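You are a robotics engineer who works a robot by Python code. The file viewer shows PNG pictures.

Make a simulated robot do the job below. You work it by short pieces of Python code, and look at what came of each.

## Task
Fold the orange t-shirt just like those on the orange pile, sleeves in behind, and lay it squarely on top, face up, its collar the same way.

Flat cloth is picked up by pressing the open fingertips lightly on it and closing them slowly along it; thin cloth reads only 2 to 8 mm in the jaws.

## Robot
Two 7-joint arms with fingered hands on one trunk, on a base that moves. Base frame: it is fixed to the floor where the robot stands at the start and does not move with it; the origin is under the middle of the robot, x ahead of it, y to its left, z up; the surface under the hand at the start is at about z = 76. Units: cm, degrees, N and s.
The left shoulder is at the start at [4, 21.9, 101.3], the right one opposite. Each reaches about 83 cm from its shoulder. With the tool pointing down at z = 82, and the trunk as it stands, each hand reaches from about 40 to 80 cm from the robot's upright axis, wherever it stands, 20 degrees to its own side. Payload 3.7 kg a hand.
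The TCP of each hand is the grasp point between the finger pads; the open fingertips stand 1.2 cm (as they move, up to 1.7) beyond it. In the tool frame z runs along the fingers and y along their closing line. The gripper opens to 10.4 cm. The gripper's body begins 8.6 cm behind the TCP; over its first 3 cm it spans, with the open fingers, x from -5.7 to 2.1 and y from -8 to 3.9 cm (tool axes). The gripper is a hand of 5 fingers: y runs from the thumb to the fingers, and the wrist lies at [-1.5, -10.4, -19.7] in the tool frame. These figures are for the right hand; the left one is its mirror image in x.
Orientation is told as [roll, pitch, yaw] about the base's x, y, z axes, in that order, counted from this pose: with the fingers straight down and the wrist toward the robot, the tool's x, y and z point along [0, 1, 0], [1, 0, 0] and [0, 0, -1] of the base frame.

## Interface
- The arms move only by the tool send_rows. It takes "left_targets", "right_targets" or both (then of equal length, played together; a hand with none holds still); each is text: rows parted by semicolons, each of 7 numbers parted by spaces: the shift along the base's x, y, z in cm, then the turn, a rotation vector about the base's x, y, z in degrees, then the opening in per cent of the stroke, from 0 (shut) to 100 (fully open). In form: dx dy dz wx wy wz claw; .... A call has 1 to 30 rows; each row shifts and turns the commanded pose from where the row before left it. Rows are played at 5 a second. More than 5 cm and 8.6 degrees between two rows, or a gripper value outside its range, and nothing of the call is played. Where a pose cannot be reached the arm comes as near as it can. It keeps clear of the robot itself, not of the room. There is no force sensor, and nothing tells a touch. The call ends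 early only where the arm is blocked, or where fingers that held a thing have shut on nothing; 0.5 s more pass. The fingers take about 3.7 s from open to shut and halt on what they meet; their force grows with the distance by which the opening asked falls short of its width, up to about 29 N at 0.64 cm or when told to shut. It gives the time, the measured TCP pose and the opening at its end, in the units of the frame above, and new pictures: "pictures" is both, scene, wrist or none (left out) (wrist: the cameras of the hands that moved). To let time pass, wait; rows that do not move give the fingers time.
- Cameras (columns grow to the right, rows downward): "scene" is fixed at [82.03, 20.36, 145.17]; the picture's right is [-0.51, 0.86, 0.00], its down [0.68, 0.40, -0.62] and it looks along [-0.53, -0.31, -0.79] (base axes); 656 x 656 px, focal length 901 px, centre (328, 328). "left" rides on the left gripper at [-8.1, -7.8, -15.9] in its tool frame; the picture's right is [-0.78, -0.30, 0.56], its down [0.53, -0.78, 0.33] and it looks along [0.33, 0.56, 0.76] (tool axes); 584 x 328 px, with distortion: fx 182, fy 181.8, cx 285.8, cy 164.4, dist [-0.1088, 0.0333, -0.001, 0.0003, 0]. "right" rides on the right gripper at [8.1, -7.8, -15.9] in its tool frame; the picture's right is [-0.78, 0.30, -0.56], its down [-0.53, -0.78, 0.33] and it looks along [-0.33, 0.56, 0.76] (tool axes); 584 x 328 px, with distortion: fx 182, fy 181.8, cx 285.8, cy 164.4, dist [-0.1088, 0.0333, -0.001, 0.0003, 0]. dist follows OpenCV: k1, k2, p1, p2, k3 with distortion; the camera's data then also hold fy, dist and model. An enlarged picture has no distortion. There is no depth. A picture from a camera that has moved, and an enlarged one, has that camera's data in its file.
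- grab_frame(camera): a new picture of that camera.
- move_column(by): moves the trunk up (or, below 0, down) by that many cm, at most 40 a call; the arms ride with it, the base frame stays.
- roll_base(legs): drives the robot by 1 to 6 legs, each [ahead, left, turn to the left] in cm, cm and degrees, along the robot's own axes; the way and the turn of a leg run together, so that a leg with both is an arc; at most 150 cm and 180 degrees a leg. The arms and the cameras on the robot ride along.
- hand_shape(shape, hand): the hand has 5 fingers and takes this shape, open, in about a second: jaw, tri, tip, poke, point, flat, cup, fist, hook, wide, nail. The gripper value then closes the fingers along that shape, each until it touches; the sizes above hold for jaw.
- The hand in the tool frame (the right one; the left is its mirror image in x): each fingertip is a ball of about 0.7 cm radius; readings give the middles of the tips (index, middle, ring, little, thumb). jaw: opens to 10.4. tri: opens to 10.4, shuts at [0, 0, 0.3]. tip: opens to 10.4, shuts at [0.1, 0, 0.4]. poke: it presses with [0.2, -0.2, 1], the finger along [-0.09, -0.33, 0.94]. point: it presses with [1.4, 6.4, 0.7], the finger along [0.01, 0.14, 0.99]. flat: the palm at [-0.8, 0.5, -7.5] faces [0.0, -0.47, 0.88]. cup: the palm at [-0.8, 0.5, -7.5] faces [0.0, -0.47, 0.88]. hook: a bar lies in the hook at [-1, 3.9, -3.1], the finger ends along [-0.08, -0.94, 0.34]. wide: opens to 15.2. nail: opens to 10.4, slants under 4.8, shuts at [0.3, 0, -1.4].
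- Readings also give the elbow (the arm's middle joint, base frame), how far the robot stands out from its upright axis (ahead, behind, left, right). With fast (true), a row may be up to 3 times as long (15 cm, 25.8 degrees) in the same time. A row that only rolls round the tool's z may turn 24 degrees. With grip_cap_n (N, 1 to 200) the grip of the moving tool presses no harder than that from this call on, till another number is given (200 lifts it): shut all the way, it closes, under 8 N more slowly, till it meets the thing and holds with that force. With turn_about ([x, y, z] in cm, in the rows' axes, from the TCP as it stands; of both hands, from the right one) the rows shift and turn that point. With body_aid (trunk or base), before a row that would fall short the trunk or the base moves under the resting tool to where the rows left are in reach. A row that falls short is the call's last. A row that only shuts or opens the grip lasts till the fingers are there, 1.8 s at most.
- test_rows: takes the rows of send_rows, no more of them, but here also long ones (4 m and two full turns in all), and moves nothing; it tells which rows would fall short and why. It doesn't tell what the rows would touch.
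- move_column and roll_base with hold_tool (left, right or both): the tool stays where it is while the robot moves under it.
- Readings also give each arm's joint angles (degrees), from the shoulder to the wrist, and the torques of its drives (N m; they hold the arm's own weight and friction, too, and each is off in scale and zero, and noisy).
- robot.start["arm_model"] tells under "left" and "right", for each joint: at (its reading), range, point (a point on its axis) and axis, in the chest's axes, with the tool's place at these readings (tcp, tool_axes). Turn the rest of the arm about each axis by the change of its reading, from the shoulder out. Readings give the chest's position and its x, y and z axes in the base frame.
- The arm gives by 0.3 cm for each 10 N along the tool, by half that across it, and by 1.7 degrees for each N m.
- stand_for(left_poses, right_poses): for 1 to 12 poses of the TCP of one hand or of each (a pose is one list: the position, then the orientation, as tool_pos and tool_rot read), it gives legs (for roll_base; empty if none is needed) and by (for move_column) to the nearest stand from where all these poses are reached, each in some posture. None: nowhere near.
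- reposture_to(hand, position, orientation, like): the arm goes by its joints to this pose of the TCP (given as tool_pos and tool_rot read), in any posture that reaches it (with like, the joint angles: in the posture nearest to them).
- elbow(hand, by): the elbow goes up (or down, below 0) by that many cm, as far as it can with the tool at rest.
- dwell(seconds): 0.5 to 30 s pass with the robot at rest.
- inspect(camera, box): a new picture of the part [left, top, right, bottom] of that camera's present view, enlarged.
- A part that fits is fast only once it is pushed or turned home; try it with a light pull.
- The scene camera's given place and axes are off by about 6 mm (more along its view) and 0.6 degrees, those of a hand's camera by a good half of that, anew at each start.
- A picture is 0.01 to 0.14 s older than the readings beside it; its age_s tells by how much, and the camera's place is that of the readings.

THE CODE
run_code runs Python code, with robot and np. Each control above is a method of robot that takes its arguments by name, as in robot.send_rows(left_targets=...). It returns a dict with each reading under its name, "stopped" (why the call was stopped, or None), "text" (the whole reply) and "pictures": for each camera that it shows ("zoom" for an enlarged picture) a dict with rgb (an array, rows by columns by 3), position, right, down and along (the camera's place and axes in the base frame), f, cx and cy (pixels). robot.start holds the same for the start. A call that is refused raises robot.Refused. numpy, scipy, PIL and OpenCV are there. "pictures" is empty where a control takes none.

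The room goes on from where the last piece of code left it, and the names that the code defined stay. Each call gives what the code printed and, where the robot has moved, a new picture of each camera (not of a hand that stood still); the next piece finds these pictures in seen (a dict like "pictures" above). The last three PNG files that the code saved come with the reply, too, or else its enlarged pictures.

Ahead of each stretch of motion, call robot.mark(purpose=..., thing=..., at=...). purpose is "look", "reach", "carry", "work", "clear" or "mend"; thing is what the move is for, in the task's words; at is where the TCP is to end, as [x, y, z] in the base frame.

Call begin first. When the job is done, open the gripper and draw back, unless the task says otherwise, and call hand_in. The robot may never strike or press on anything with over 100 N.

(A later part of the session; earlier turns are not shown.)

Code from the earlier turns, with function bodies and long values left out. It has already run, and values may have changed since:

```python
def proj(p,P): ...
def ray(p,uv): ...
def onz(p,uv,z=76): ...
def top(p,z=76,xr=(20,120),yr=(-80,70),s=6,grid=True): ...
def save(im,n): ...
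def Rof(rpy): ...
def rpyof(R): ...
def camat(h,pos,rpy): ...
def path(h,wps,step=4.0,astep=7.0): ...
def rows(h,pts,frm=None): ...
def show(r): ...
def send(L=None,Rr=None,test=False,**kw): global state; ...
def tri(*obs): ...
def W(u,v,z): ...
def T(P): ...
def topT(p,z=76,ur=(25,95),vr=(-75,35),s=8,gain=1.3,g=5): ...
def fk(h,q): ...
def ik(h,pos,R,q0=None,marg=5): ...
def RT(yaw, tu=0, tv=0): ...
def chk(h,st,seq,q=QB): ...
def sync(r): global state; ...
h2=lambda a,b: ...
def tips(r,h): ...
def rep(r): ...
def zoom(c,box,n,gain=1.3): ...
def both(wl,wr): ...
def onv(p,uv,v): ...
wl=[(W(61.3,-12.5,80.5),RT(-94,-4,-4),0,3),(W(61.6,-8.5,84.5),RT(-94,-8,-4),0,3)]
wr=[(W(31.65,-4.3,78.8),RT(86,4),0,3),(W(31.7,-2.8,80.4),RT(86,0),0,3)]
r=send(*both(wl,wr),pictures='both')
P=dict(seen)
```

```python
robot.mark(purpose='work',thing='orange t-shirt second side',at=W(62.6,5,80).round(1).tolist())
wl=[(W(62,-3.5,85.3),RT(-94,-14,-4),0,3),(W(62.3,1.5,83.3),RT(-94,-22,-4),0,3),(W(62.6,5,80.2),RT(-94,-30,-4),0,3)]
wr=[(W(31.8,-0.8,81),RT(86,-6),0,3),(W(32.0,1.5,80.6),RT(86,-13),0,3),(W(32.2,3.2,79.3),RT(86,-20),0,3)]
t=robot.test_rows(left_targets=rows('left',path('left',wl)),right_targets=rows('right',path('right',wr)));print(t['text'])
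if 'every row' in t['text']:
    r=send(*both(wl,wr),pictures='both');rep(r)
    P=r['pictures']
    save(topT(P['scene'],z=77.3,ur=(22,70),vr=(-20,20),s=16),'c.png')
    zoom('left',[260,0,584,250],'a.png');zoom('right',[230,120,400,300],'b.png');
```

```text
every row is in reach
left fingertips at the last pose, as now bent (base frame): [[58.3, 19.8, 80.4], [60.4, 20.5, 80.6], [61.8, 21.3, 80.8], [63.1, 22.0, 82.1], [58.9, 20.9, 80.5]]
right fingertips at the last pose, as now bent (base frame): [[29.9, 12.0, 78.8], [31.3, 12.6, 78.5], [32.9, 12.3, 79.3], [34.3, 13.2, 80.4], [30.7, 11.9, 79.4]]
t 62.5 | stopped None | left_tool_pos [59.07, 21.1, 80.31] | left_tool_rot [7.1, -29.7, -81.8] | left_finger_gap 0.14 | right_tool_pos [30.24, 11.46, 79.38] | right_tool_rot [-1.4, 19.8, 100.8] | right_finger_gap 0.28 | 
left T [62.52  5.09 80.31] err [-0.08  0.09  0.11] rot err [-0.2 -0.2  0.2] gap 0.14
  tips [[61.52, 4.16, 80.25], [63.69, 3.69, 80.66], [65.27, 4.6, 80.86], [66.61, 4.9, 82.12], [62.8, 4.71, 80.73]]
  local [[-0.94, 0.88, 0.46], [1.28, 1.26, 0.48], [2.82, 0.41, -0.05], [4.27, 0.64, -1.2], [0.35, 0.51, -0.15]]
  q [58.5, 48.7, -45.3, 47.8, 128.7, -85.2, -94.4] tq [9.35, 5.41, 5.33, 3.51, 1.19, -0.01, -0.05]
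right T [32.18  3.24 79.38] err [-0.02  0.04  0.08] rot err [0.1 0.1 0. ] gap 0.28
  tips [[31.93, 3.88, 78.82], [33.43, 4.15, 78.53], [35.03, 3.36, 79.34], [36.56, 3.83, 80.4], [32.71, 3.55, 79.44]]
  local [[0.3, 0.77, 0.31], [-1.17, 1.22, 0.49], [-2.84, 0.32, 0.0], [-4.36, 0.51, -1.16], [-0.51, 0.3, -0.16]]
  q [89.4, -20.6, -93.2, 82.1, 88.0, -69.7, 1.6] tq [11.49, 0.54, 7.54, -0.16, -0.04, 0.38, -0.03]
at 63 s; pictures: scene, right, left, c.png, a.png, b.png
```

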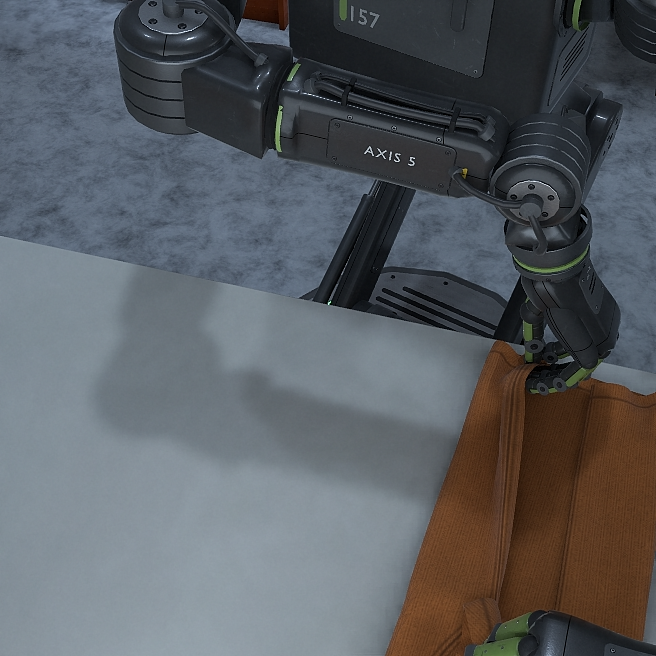

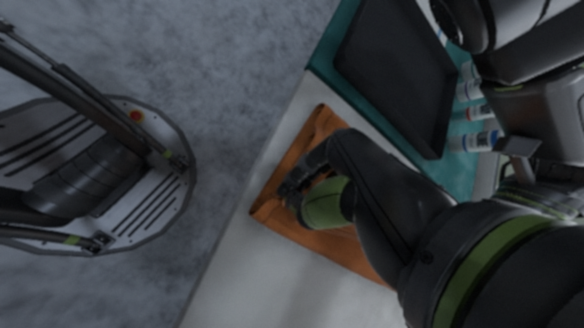

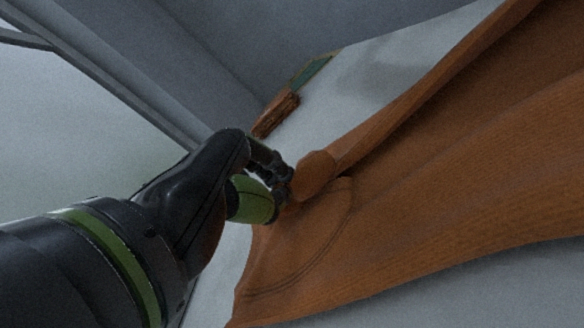

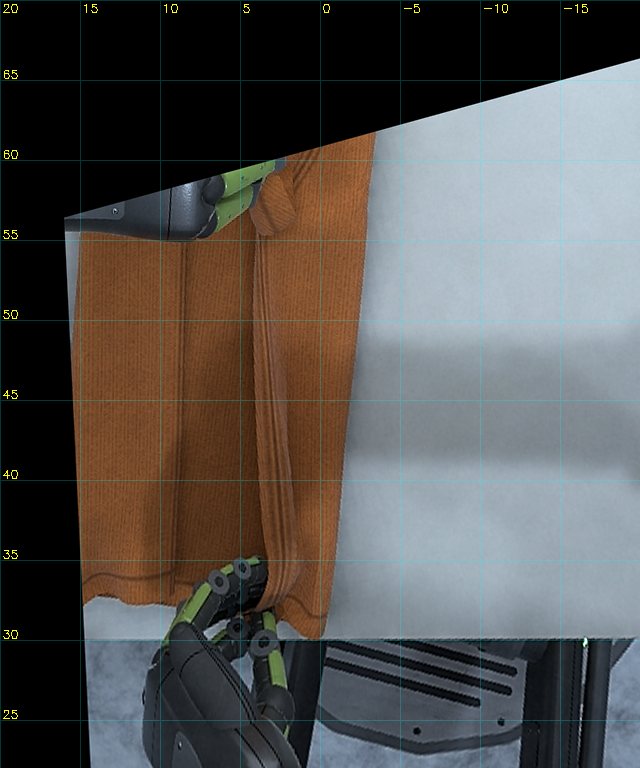

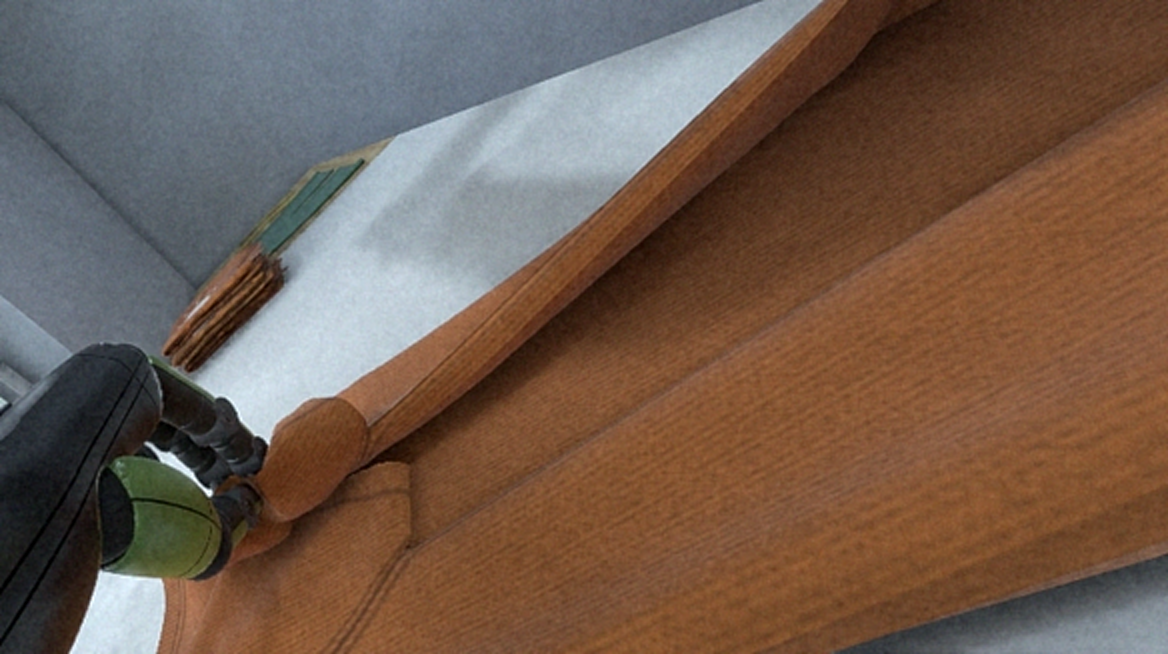

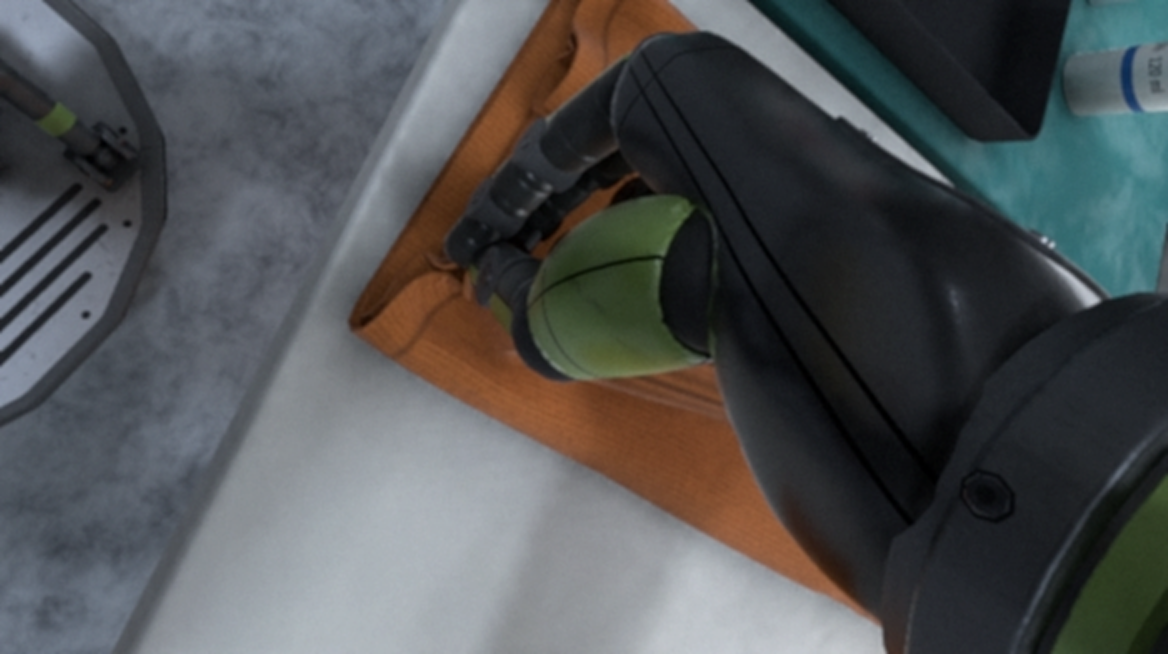

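```python
robot.mark(purpose='clear',thing='orange t-shirt',at=W(60,10,94).round(1).tolist())
wl=[(W(62.6,5.4,79.6),RT(-94,-33,-4),0,2),(W(62.7,6.4,80),None,30,5),(W(62.8,9,83),None,40,3),(W(60,11,94),RT(-80,-10,-6),50,4)]
wr=[(W(32.2,2.7,79.1),RT(86,-20),0,2),(W(32.2,2.9,79.6),None,25,5),(W(32.2,3.3,83),RT(86,-16),35,3),(W(36,-6,94),RT(70,0),50,4)]
r=send(*both(wl,wr),pictures='both');rep(r)
P=r['pictures']
save(topT(P['scene'],z=77.3,ur=(22,70),vr=(-20,20),s=16),'c.png')
save(topT(P['left'],z=77.3,ur=(40,80),vr=(-15,25),s=18),'a.png')
zoom('left',[270,130,520,328],'b.png');
```

```text
t 66.9 | stopped None | left_tool_pos [54.97, 26.19, 94.17] | left_tool_rot [4.4, -11.3, -65.9] | left_finger_gap 5.09 | right_tool_pos [36.34, 3.55, 94.06] | right_tool_rot [-0.3, -0.1, 85.0] | right_finger_gap 5.09 | 
left T [59.88 11.07 94.17] err [-0.12  0.07  0.17] rot err [-0.4 -0.3  0.1] gap 5.09
  tips [[59.87, 7.85, 94.33], [61.5, 7.92, 94.46], [63.12, 8.39, 94.93], [64.41, 8.44, 96.34], [59.45, 14.19, 93.24]]
  local [[-0.55, 3.15, 0.43], [1.07, 3.36, 0.46], [2.78, 3.25, 0.09], [4.16, 3.67, -1.16], [0.05, -3.27, 0.3]]
  q [73.9, 64.8, -48.9, 73.1, 114.6, -84.1, -58.0] tq [7.84, 2.8, 7.12, 2.4, 0.82, 0.53, -0.05]
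right T [36.02 -5.98 94.06] err [0.02 0.02 0.06] rot err [ 0.1 -0.3 -0. ] gap 5.09
  tips [[36.6, -2.74, 93.67], [38.16, -3.2, 93.67], [39.87, -3.75, 94.06], [41.32, -3.98, 95.3], [34.81, -9.21, 93.77]]
  local [[0.57, 3.24, 0.39], [-1.06, 3.34, 0.4], [-2.86, 3.41, 0.02], [-4.3, 3.69, -1.21], [0.03, -3.45, 0.28]]
  q [100.0, 8.2, -80.9, 103.7, 93.4, -61.5, 13.7] tq [13.71, 0.68, 7.37, -1.99, -0.08, 0.74, -0.04]
at 67 s; pictures: scene, right, left, c.png, a.png, b.png
```

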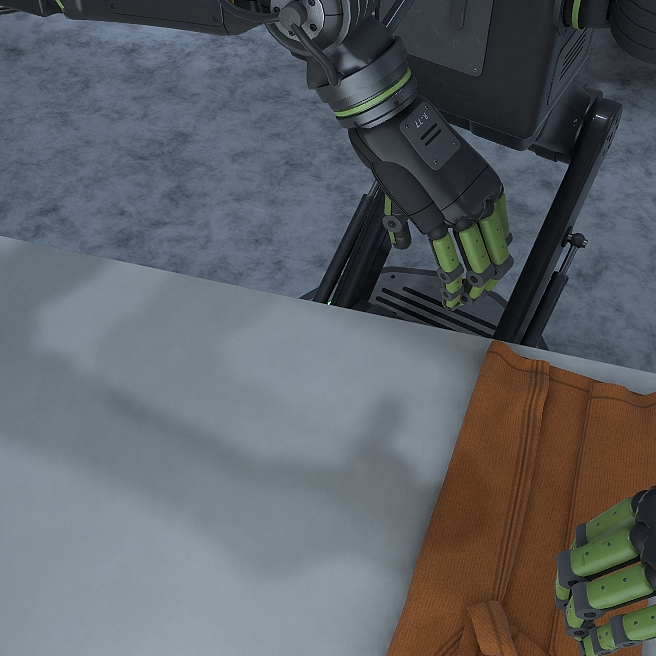

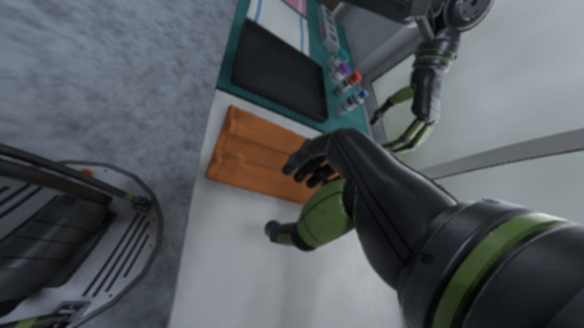

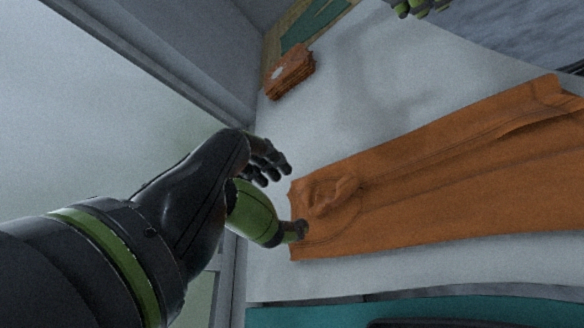

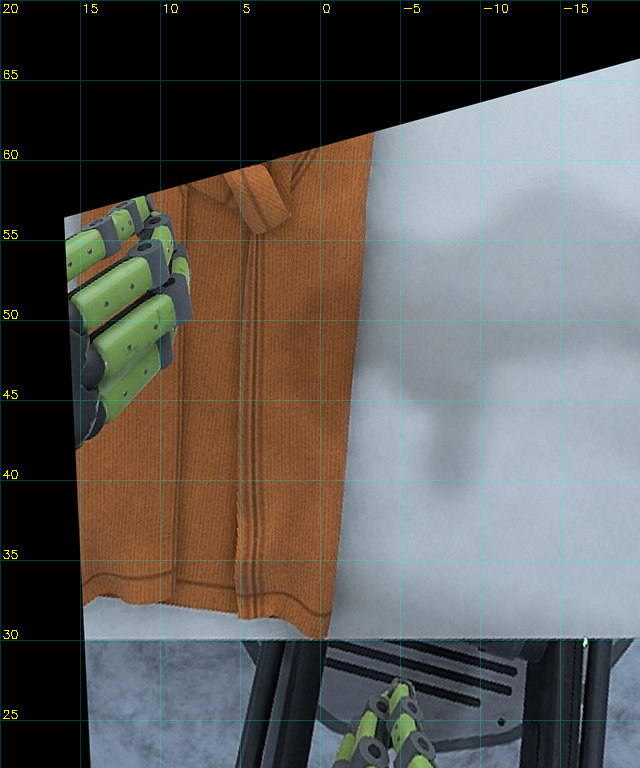

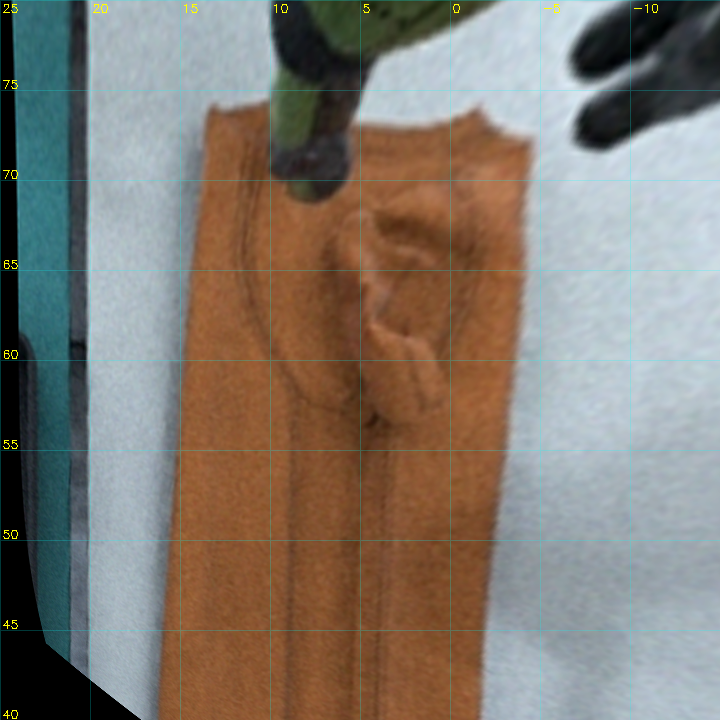

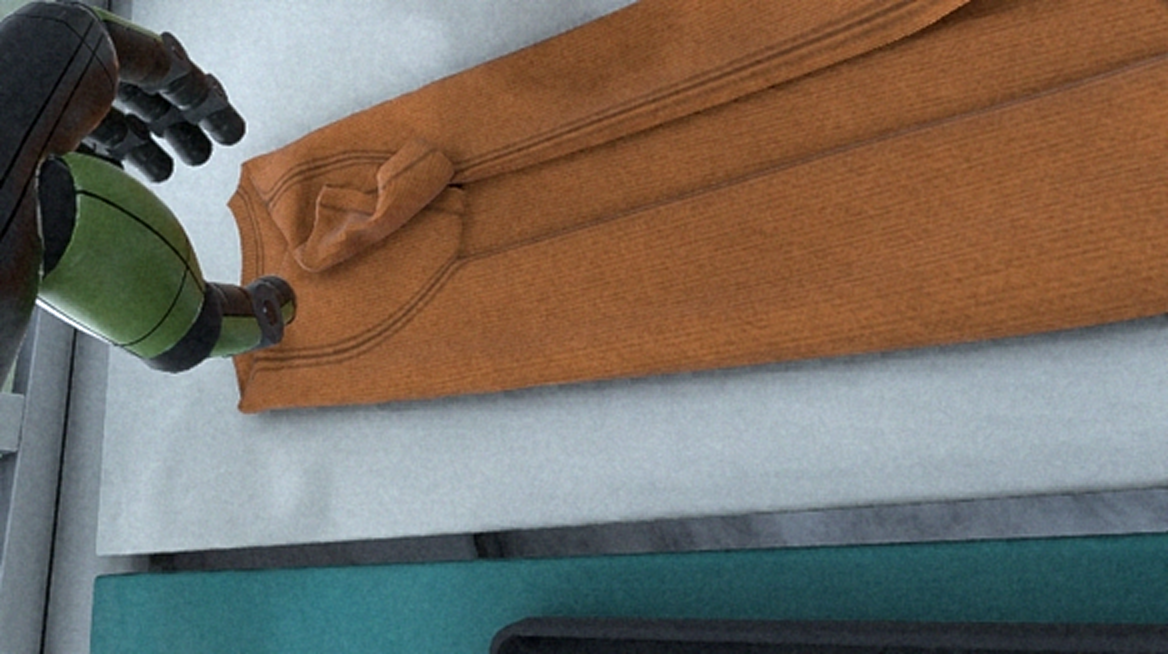

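```python
D=dict(seen)
zs=zoom('left',[300,160,385,235],'a.png')
zt=zoom('scene',[430,560,560,656],'b.png')
save(topT(zs,z=78,ur=(52,77),vr=(-8,17),s=32,g=5),'c.png')
print(T(zs['position']))
```

```text
[ 48.96769875  20.04939349 107.48      ]
at 67 s; pictures: a.png, b.png, c.png
```

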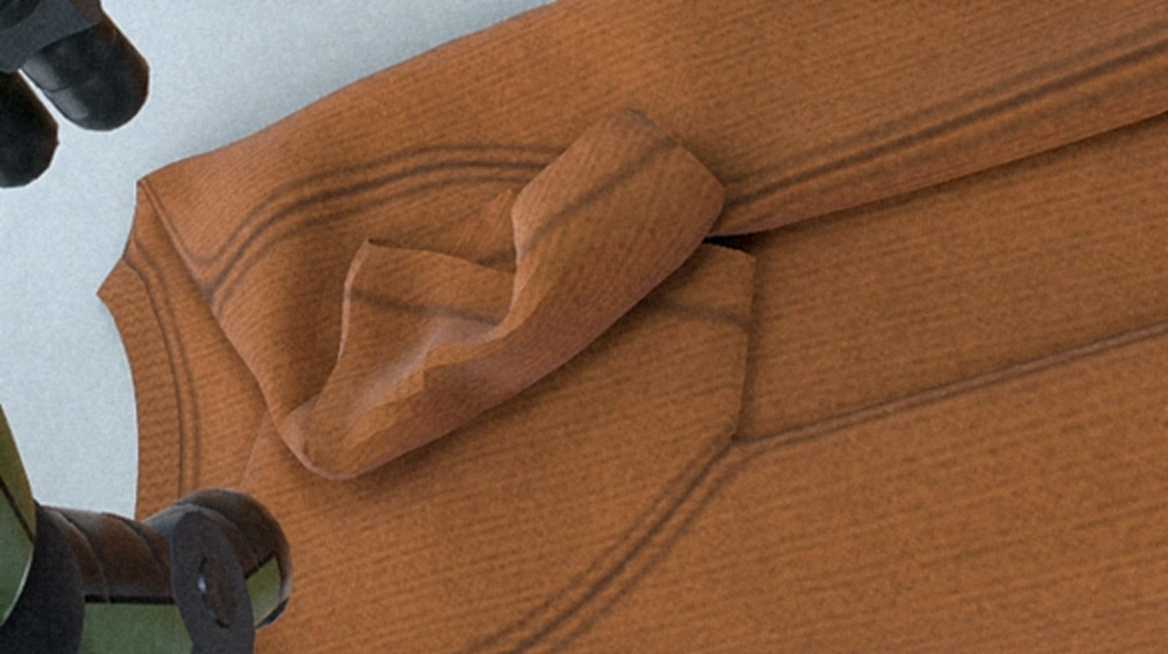

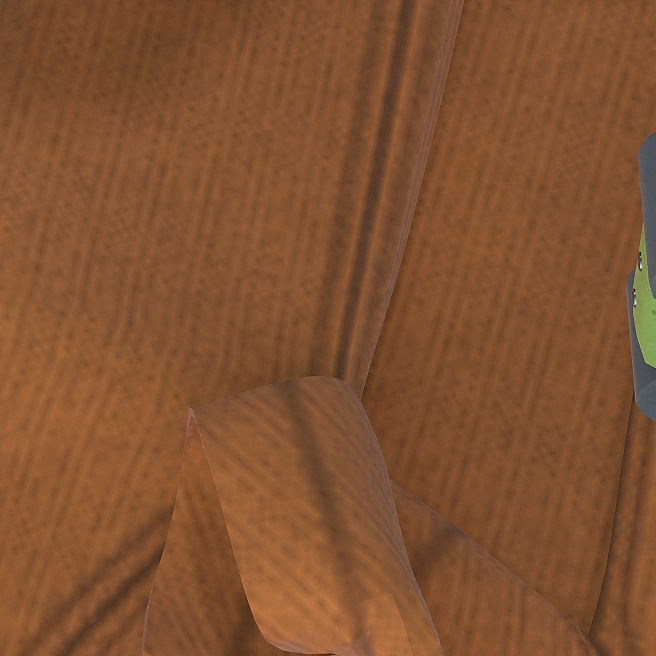

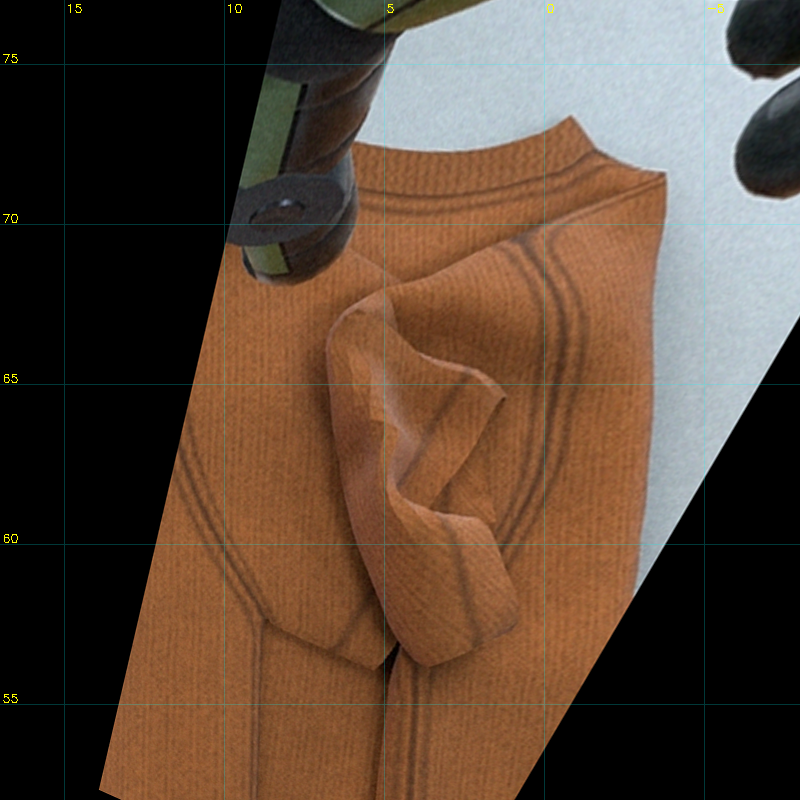

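```python
for n,a,b in [('corner',(191,408),(632,110)),('hemline',(290,383),(672,143)),('side',(345,380),(722,190)),('bend',(265,642),(516,205)),('armpit1',(590,640),(738,438))]:
    X,e=tri((zt,a),(zs,h2(*b)));print(n,T(X).round(1),e)
for z in (78,79,80): print(z,[T(onz(zs,h2(*b),z)).round(1).tolist() for b in [(368,240),(430,355),(335,478),(515,310)]])
zr=zoom('right',[200,100,345,205],'a.png')
```

```text
corner [57.2  1.7 79.1] [0.06, 0.06]
hemline [56.5  3.1 79.4] [0.07, 0.07]
side [56.   4.  78.7] [0.04, 0.04]
bend [60.2  3.2 79.5] [0.31, 0.31]
armpit1 [58.   8.2 76.5] [0.1, 0.1]
78 [[64.6, 1.2, 78.0], [63.6, 4.7, 78.0], [66.6, 6.7, 78.0], [61.3, 4.5, 78.0]]
79 [[64.0, 1.9, 79.0], [63.1, 5.2, 79.0], [66.0, 7.2, 79.0], [60.9, 5.0, 79.0]]
80 [[63.5, 2.5, 80.0], [62.6, 5.8, 80.0], [65.4, 7.6, 80.0], [60.5, 5.5, 80.0]]
at 67 s; pictures: a.png
```

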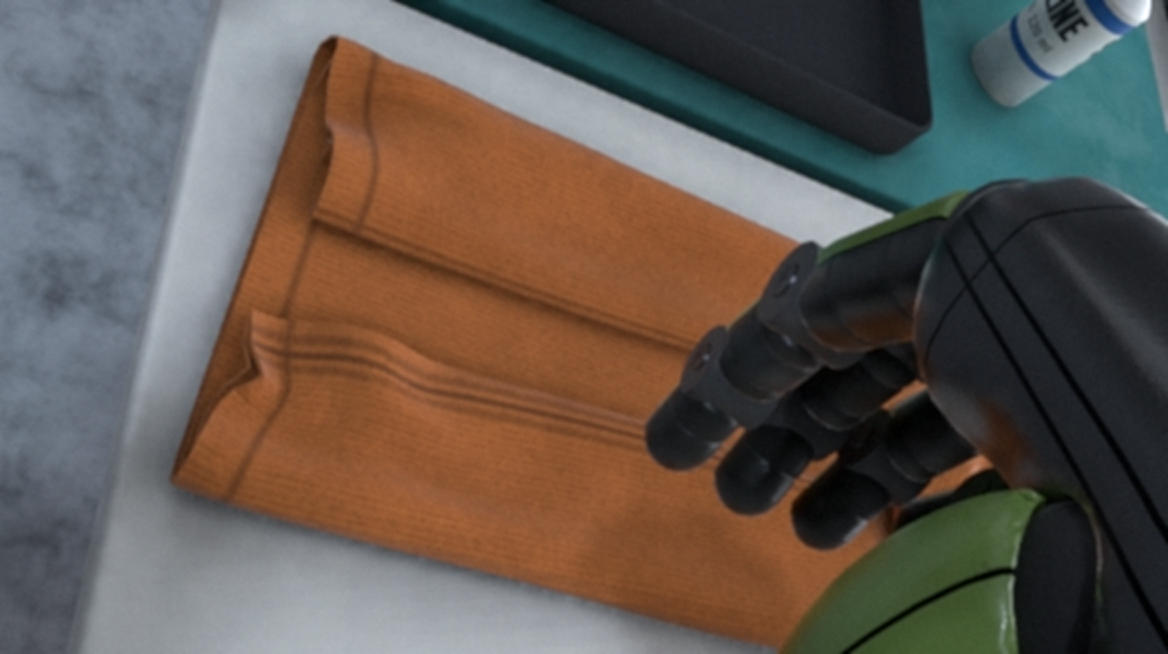

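```python
robot.mark(purpose='reach',thing='orange t-shirt sleeve',at=W(58.6,2.6,79).round(1).tolist())
r=robot.roll_base(legs=[[-2.2,17.1,13.3]],hold_tool='both');sync(r);print(r['text'])
x,y,hd=r['robot x, y, heading'];print('stand',T([x,y,0]),hd-15)
```

```text
t: 70.8
left_tool_pos: [55.17, 25.75, 94.17]
left_tool_rot: [4.1, -11.0, -66.1]
left_finger_gap: 5.1
left_shape: jaw
left_fingertips: [[-0.55, 3.15, 0.43], [1.07, 3.36, 0.46], [2.78, 3.25, 0.09], [4.16, 3.67, -1.16], [0.05, -3.27, 0.3]]
left_joint angles: [82.5, 27.7, -58.5, 67.1, 102.0, -74.5, -44.0]
left_joint torques: [11.14, 0.12, 6.72, 3.02, 0.57, 0.77, -0.05]
left_elbow: [23.21, 46.5, 101.09]
right_tool_pos: [36.34, 3.21, 94.08]
right_tool_rot: [-0.2, -0.2, 84.8]
right_finger_gap: 5.09
right_shape: jaw
right_fingertips: [[0.57, 3.24, 0.39], [-1.06, 3.34, 0.4], [-2.86, 3.41, 0.02], [-4.3, 3.69, -1.21], [0.03, -3.45, 0.28]]
right_joint angles: [95.6, 55.3, -74.7, 125.5, 103.9, -66.9, 0.5]
right_joint torques: [10.47, 0.19, 6.7, -1.98, 0.14, 0.68, 0.02]
right_elbow: [32.4, -35.51, 106.31]
trunk travel left (down, up): [-27.5, 19.6]
robot x, y, heading: [-0.94, 5.34, 12.7]
stands out: [65.0, 41.0, 43.0, 54.0]
chest position: [-0.77, 5.09, 103.74]
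chest axes: [[0.9752, 0.2214, -0.0017], [-0.2214, 0.9752, -0.0004], [0.0016, 0.0007, 1.0]]
stand [0.47412342 5.40133381 0.        ] -2.3000000000000007
at 71 s; pictures: scene, right, left
```

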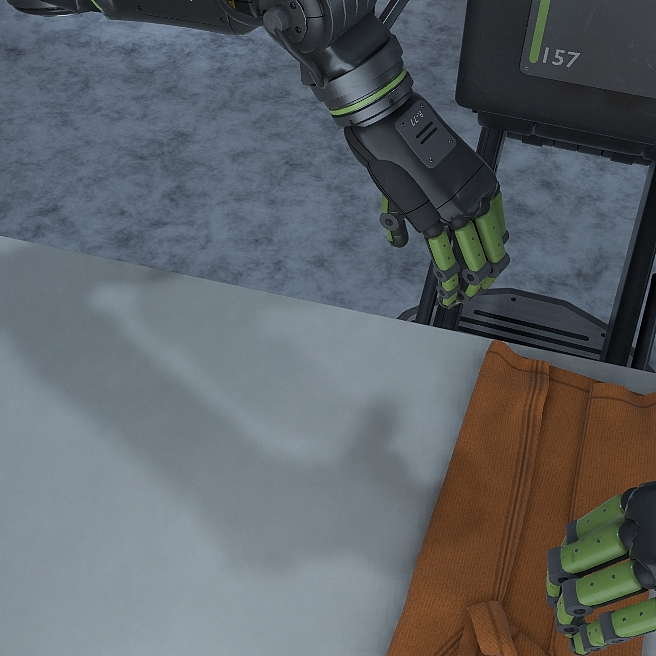

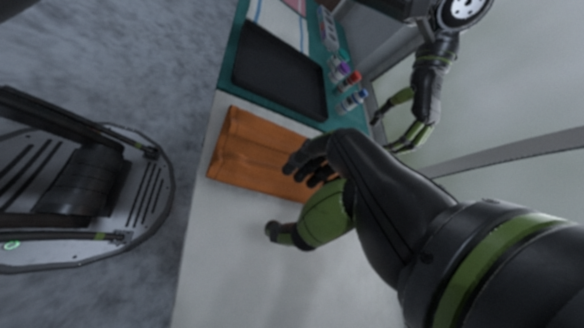

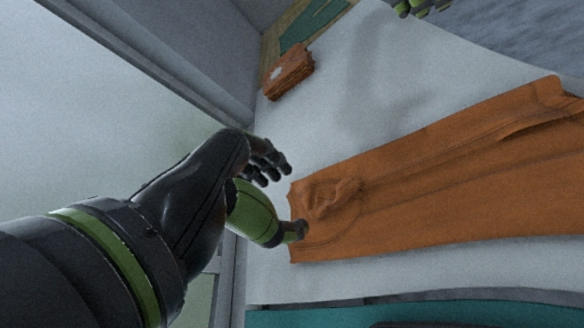

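```python
robot.mark(purpose='mend',thing='orange t-shirt sleeve',at=W(58.7,3,79.3).round(1).tolist())
wl=[(W(70,16.5,90),RT(-94,-6,-18),35,12)]
wr=[(W(52,-1,90),RT(20,0),55,8),(W(58.7,2.9,83.5),RT(-2,0),58,4)]
t=robot.test_rows(left_targets=rows('left',path('left',wl)),right_targets=rows('right',path('right',wr)));print(t['text'])
if 'every row' in t['text']:
    r=send(*both(wl,wr),pictures='both');rep(r)
    za=zoom('right',[215,150,335,280],'a.png');zb=zoom('left',[270,90,450,230],'b.png')
```

```text
every row is in reach
left fingertips at the last pose, as now bent (base frame): [[63.4, 31.0, 89.5], [65.0, 31.2, 90.1], [66.5, 31.5, 91.0], [67.4, 31.5, 92.6], [62.9, 37.5, 89.3]]
right fingertips at the last pose, as now bent (base frame): [[59.0, 19.5, 83.1], [59.4, 17.8, 83.1], [59.9, 16.2, 83.5], [60.4, 14.8, 84.7], [52.7, 17.4, 83.2]]
t 74.2 | stopped None | left_tool_pos [63.45, 34.05, 89.95] | left_tool_rot [18.4, -4.4, -80.4] | left_finger_gap 3.68 | right_tool_pos [56.03, 18.16, 83.45] | right_tool_rot [0.1, 0.0, 13.2] | right_finger_gap 5.9 | 
left T [70.1  16.47 89.95] err [ 0.1  -0.03 -0.05] rot err [0.  0.  0.3] gap 3.68
  tips [[69.42, 14.07, 89.56], [71.02, 13.79, 90.17], [72.53, 13.68, 91.04], [73.51, 13.51, 92.62], [70.46, 19.09, 89.44]]
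  local [[-0.61, 2.41, 0.4], [1.11, 2.59, 0.35], [2.82, 2.62, 0.0], [4.26, 2.82, -1.18], [0.01, -2.68, 0.33]]
  q [92.5, 7.7, -57.2, 9.2, 100.0, -82.9, -98.7] tq [12.67, -0.07, 2.07, 4.58, 0.96, 0.21, -0.05]
right T [58.82  3.04 83.45] err [ 0.12  0.14 -0.05] rot err [0.1 0.  0.2] gap 5.9
  tips [[62.54, 3.49, 83.06], [62.44, 1.85, 83.01], [62.39, 0.12, 83.46], [62.74, -1.28, 84.65], [55.06, 3.08, 83.19]]
  local [[0.57, 3.7, 0.39], [-1.08, 3.65, 0.44], [-2.81, 3.66, -0.01], [-4.19, 4.05, -1.21], [-0.08, -3.76, 0.26]]
  q [91.7, 14.6, -92.5, 83.4, 56.5, -75.5, 73.5] tq [16.82, 0.26, 7.48, -0.63, -0.6, 0.19, 0.04]
at 74 s; pictures: scene, right, left, a.png, b.png
```

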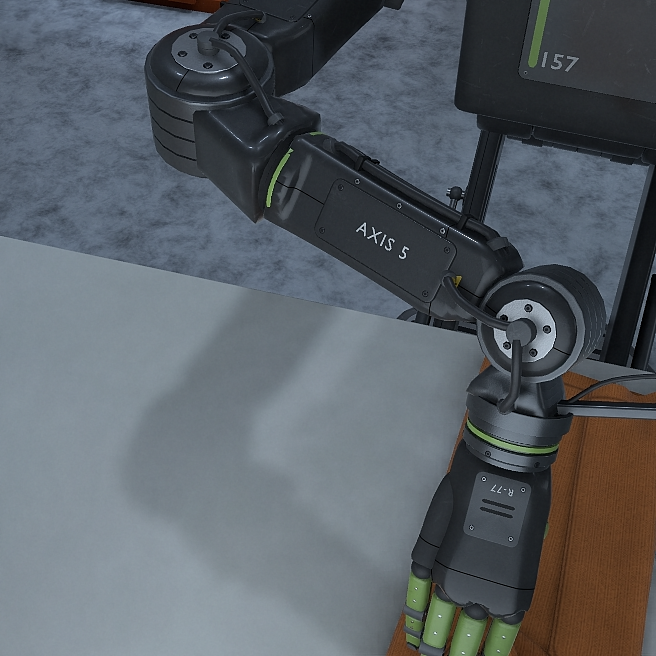

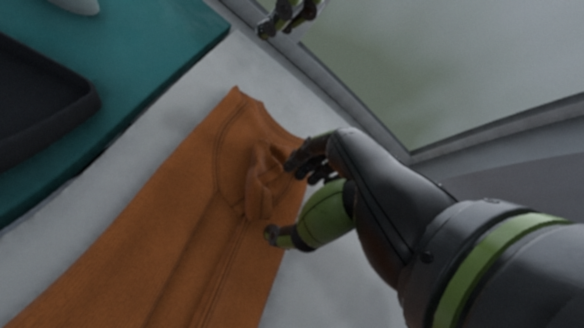

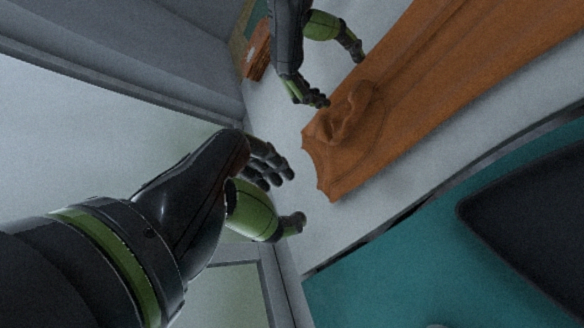

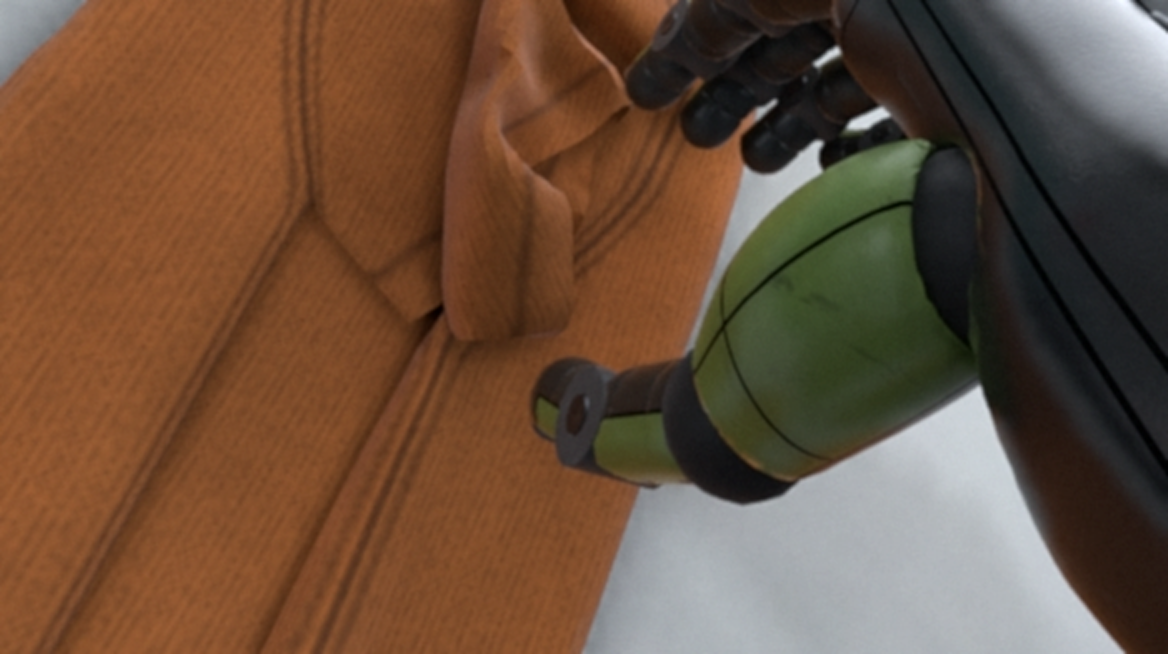

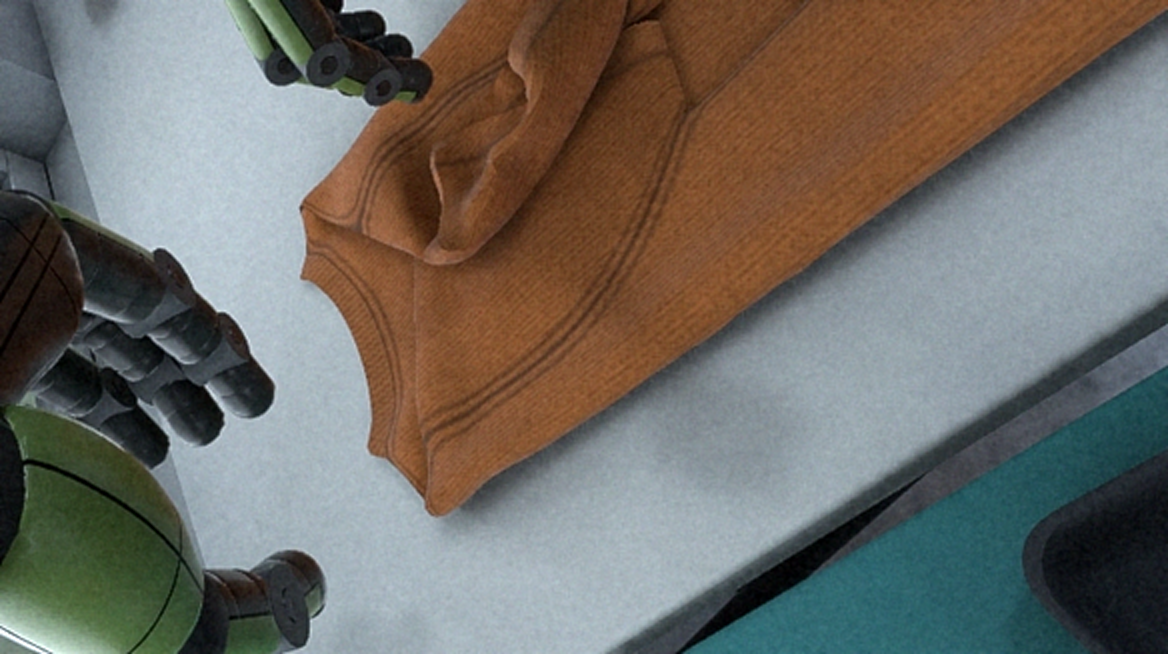

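```python
for n,a,b,c in [('corner',(575,305),(632,110),None),('bend',(568,200),(516,205),(512,55)),('tip',(632,103),(368,240),(437,143)),('armpit1',(312,205),(738,438),(690,108)),('cuff1',(412,322),(755,257),(660,22)),('pleat',(505,50),(430,355),(488,165)),('side',(462,340),(722,190),None)]:
    obs=[(za,h2(*a)),(zs,h2(*b))]+([(zb,h2(*c))] if c else [])
    X,e=tri(*obs);print(n,T(X).round(1),e)
E=dict(seen)
for n,a,b in [('shL',(236,86),(432,514)),('collarL',(262,101),(372,453))]:
    X,e=tri((E['right'],a),(zb,h2(*b)));print(n,T(X).round(1),e)
for n,a,b in [('shR',(138,181),(302,206)),('collarR',(98,293),(303,277))]:
    X,e=tri((zs,h2(*a)),(zb,h2(*b)));print(n,T(X).round(1),e)
save(topT(E['right'],z=77.3,ur=(45,80),vr=(-12,23),s=20),'a.png')
save(topT(zb,z=77.3,ur=(45,80),vr=(-12,23),s=20),'b.png')
```

```text
corner [56.9  3.  81.7] [0.49, 0.49]
bend [60.   3.3 80. ] [0.37, 0.12, 0.33]
tip [64.2  1.9 78.9] [0.4, 0.18, 0.37]
armpit1 [57.9  8.5 77.2] [0.28, 0.14, 0.25]
cuff1 [56.4  4.9 76.9] [0.29, 0.11, 0.28]
pleat [62.8  6.2 80.2] [0.34, 0.47, 0.22]
side [56.2  3.9 78.5] [0.15, 0.15]
shL [72.9 14.  78.6] [0.28, 0.28]
collarL [74.9  9.5 77.5] [0.33, 0.33]
shR [71.5 -3.8 77.7] [0.19, 0.19]
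collarR [74.2 -1.6 76.6] [0.2, 0.2]
at 74 s; pictures: a.png, b.png
```

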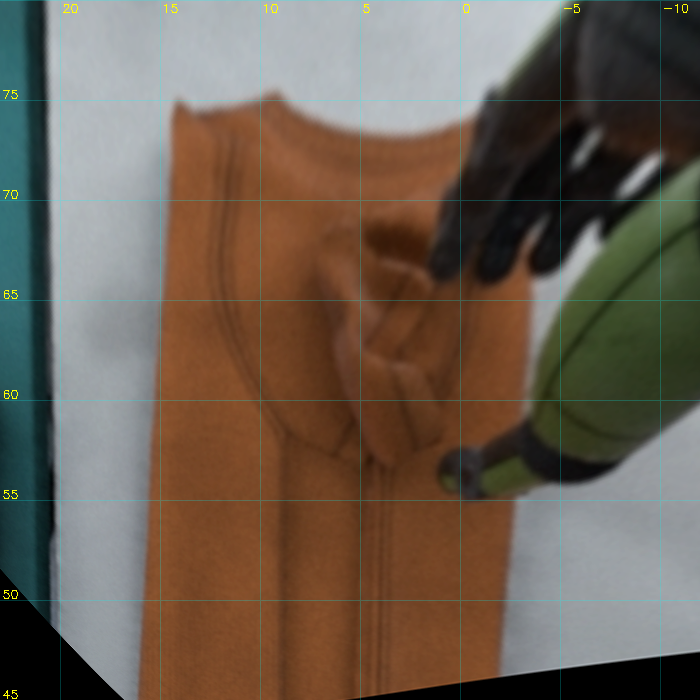

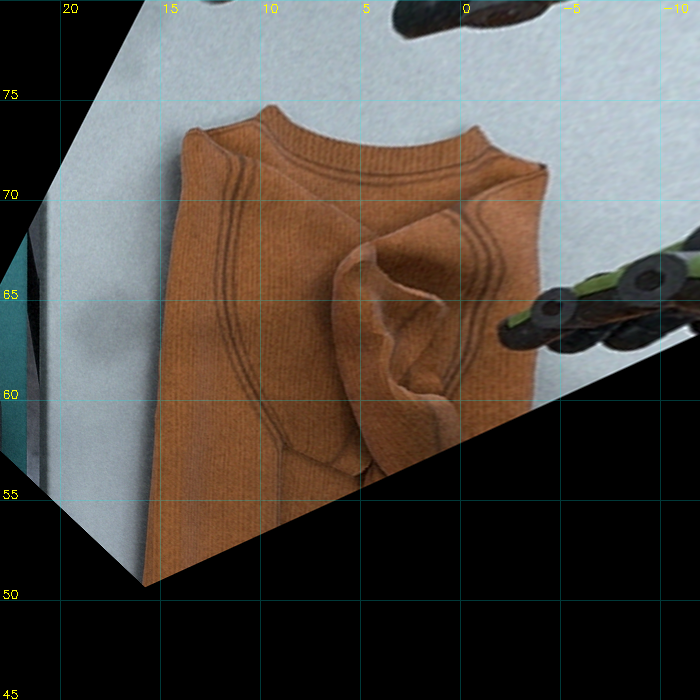

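```python
robot.mark(purpose='mend',thing='orange t-shirt sleeve',at=W(58.4,2.7,79.4).round(1).tolist())
wr=[(W(58.5,2.7,79.45),RT(-2,0,-2),56,4),(W(58.3,2.7,79.45),None,0,12)]
r=send(None,path('right',wr),grip_cap_n=12);rep(r)
za=zoom('right',[215,140,335,260],'a.png');zb=zoom('left',[290,60,420,170],'b.png')
```

```text
t 79.9 | stopped None | left_tool_pos [63.45, 34.02, 89.95] | left_tool_rot [18.4, -4.3, -80.4] | left_finger_gap 3.68 | right_tool_pos [55.62, 17.91, 79.43] | right_tool_rot [-0.2, -2.1, 12.9] | right_finger_gap 0.42 | 
left T [70.09 16.44 89.95] err [ 0.09 -0.06 -0.05] rot err [0.1 0.1 0.3] gap 3.68
  tips [[69.41, 14.05, 89.56], [71.01, 13.76, 90.16], [72.52, 13.65, 91.03], [73.5, 13.48, 92.62], [70.46, 19.07, 89.44]]
  local [[-0.61, 2.41, 0.4], [1.11, 2.59, 0.35], [2.82, 2.62, 0.0], [4.26, 2.82, -1.18], [0.01, -2.68, 0.33]]
  q [92.4, 7.7, -57.2, 9.2, 100.0, -82.9, -98.7] tq [12.73, 0.19, 2.11, 4.18, 0.99, 0.2, -0.08]
right T [58.36  2.9  79.43] err [ 0.06  0.2  -0.02] rot err [-0.2 -0.2 -0.1] gap 0.42
  tips [[59.08, 3.5, 79.1], [59.0, 1.94, 79.25], [58.61, 0.09, 79.5], [58.74, -1.4, 80.63], [58.04, 2.82, 79.29]]
  local [[0.62, 0.69, 0.35], [-0.94, 0.67, 0.21], [-2.8, 0.36, -0.05], [-4.29, 0.58, -1.16], [-0.1, -0.32, 0.13]]
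  q [87.5, 15.2, -94.8, 85.9, 49.4, -73.6, 78.4] tq [17.02, 0.36, 7.33, -0.1, -0.63, 0.16, 0.08]
at 80 s; pictures: scene, right, a.png, b.png
```

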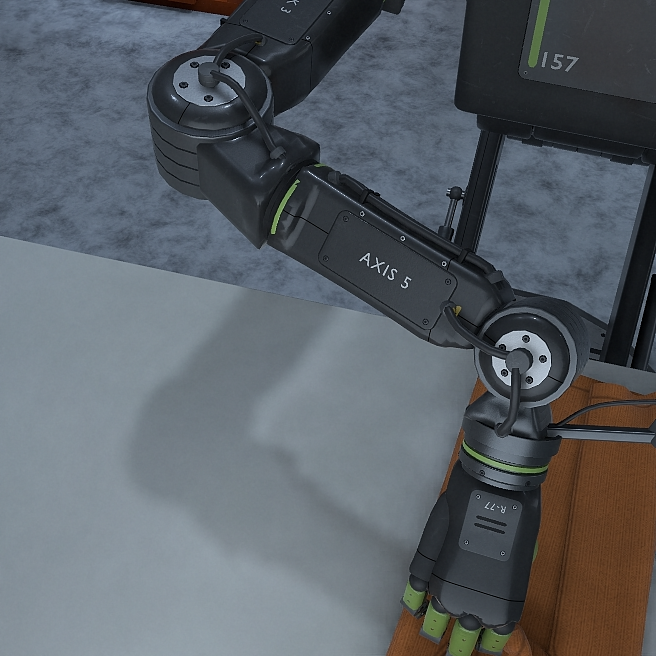

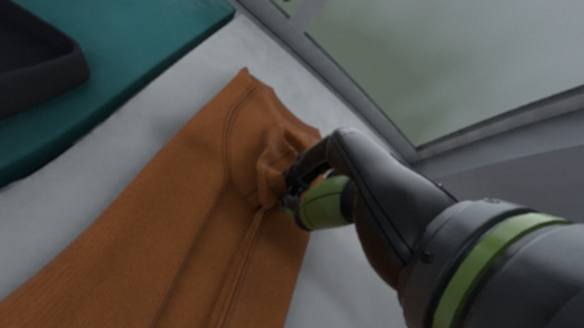

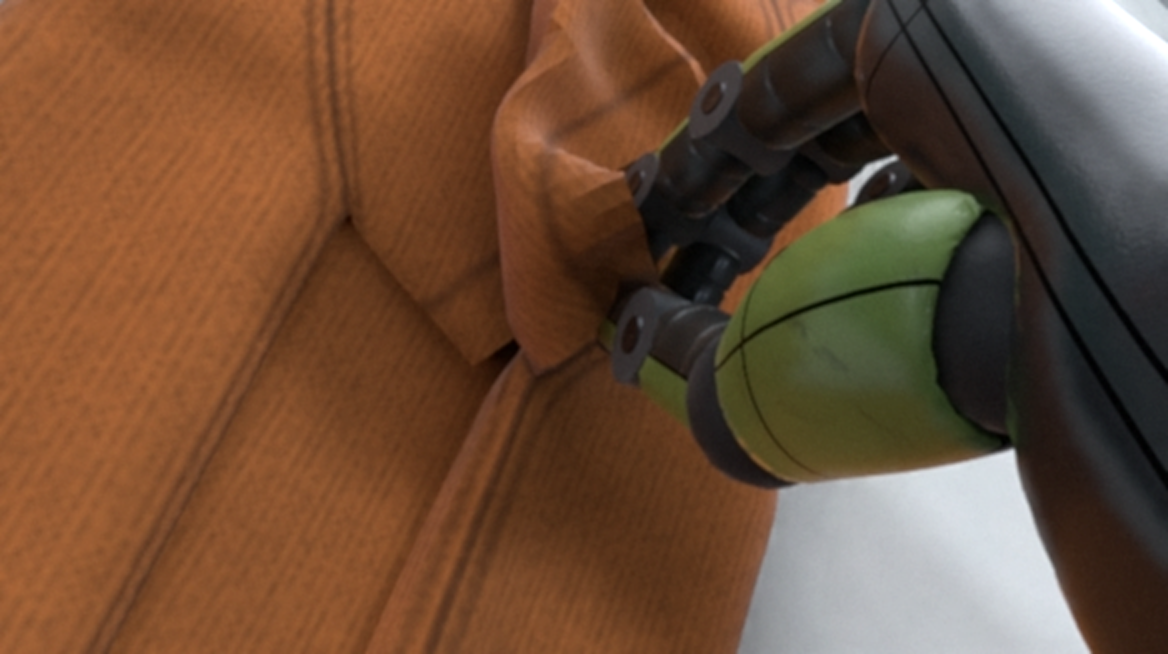

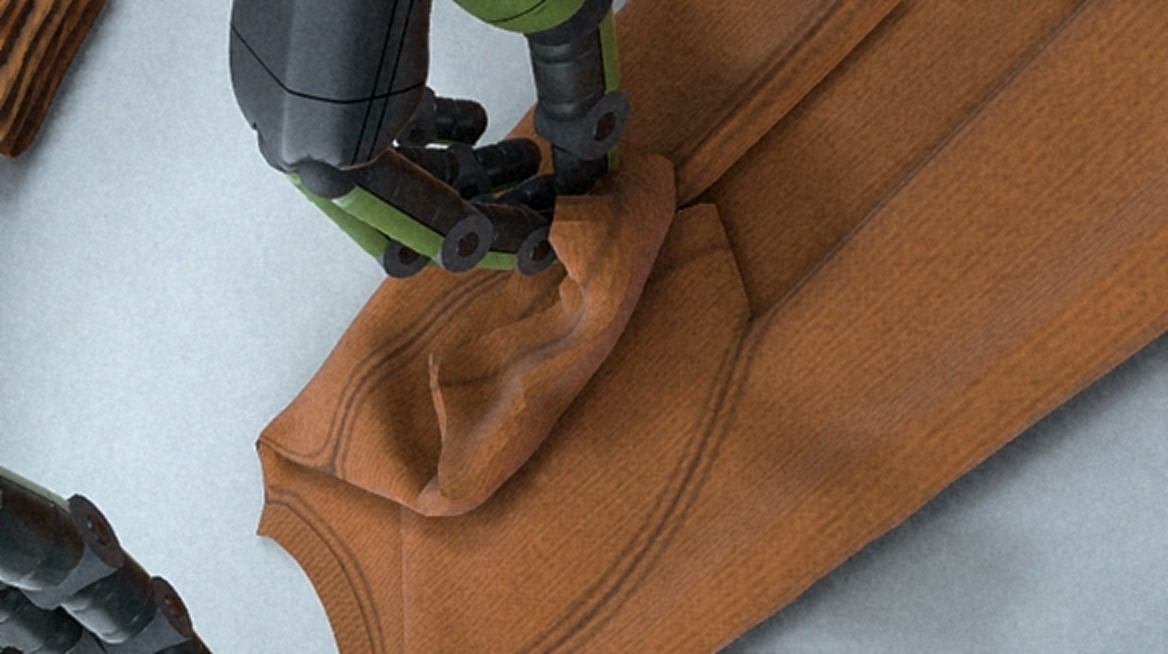

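```python
robot.mark(purpose='mend',thing='orange t-shirt sleeve',at=W(56,8.2,79.5).round(1).tolist())
wr=[(W(57.8,4.3,81.3),RT(-2,-7,-2),0,3),(W(56.8,6.8,81),RT(-6,-16,-2),0,3),(W(56,8.3,79.6),RT(-10,-24,-2),0,3)]
r=send(None,path('right',wr));rep(r)
za=zoom('right',[215,110,375,260],'a.png');zb=zoom('left',[290,60,420,190],'b.png')
```

```text
t 82.3 | stopped None | left_tool_pos [63.44, 34.13, 89.92] | left_tool_rot [18.3, -4.4, -80.4] | left_finger_gap 3.68 | right_tool_pos [51.92, 22.77, 79.64] | right_tool_rot [-23.4, -5.9, 6.1] | right_finger_gap 0.42 | 
left T [70.11 16.55 89.92] err [ 0.11  0.05 -0.08] rot err [0.  0.1 0.3] gap 3.68
  tips [[69.43, 14.15, 89.54], [71.03, 13.87, 90.13], [72.54, 13.76, 91.0], [73.52, 13.59, 92.59], [70.47, 19.17, 89.41]]
  local [[-0.61, 2.41, 0.4], [1.11, 2.59, 0.35], [2.82, 2.62, 0.0], [4.26, 2.82, -1.18], [0.01, -2.68, 0.33]]
  q [91.4, 7.5, -50.7, 9.4, 93.6, -83.1, -98.8] tq [12.57, -0.03, 2.03, 5.04, 0.98, 0.2, -0.03]
right T [56.04  8.56 79.64] err [0.04 0.26 0.04] rot err [-0.1  0.1  0.3] gap 0.42
  tips [[56.85, 8.87, 79.15], [56.54, 7.52, 79.89], [55.89, 6.0, 80.83], [55.73, 5.07, 82.46], [55.79, 8.47, 79.56]]
  local [[0.62, 0.69, 0.35], [-0.94, 0.67, 0.21], [-2.8, 0.36, -0.05], [-4.31, 0.52, -1.16], [-0.09, -0.25, 0.1]]
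  q [85.7, -10.3, -97.5, 65.4, 43.1, -97.8, 76.0] tq [16.16, 0.18, 5.71, -0.02, -0.69, -0.23, 0.18]
at 82 s; pictures: scene, right, a.png, b.png
```

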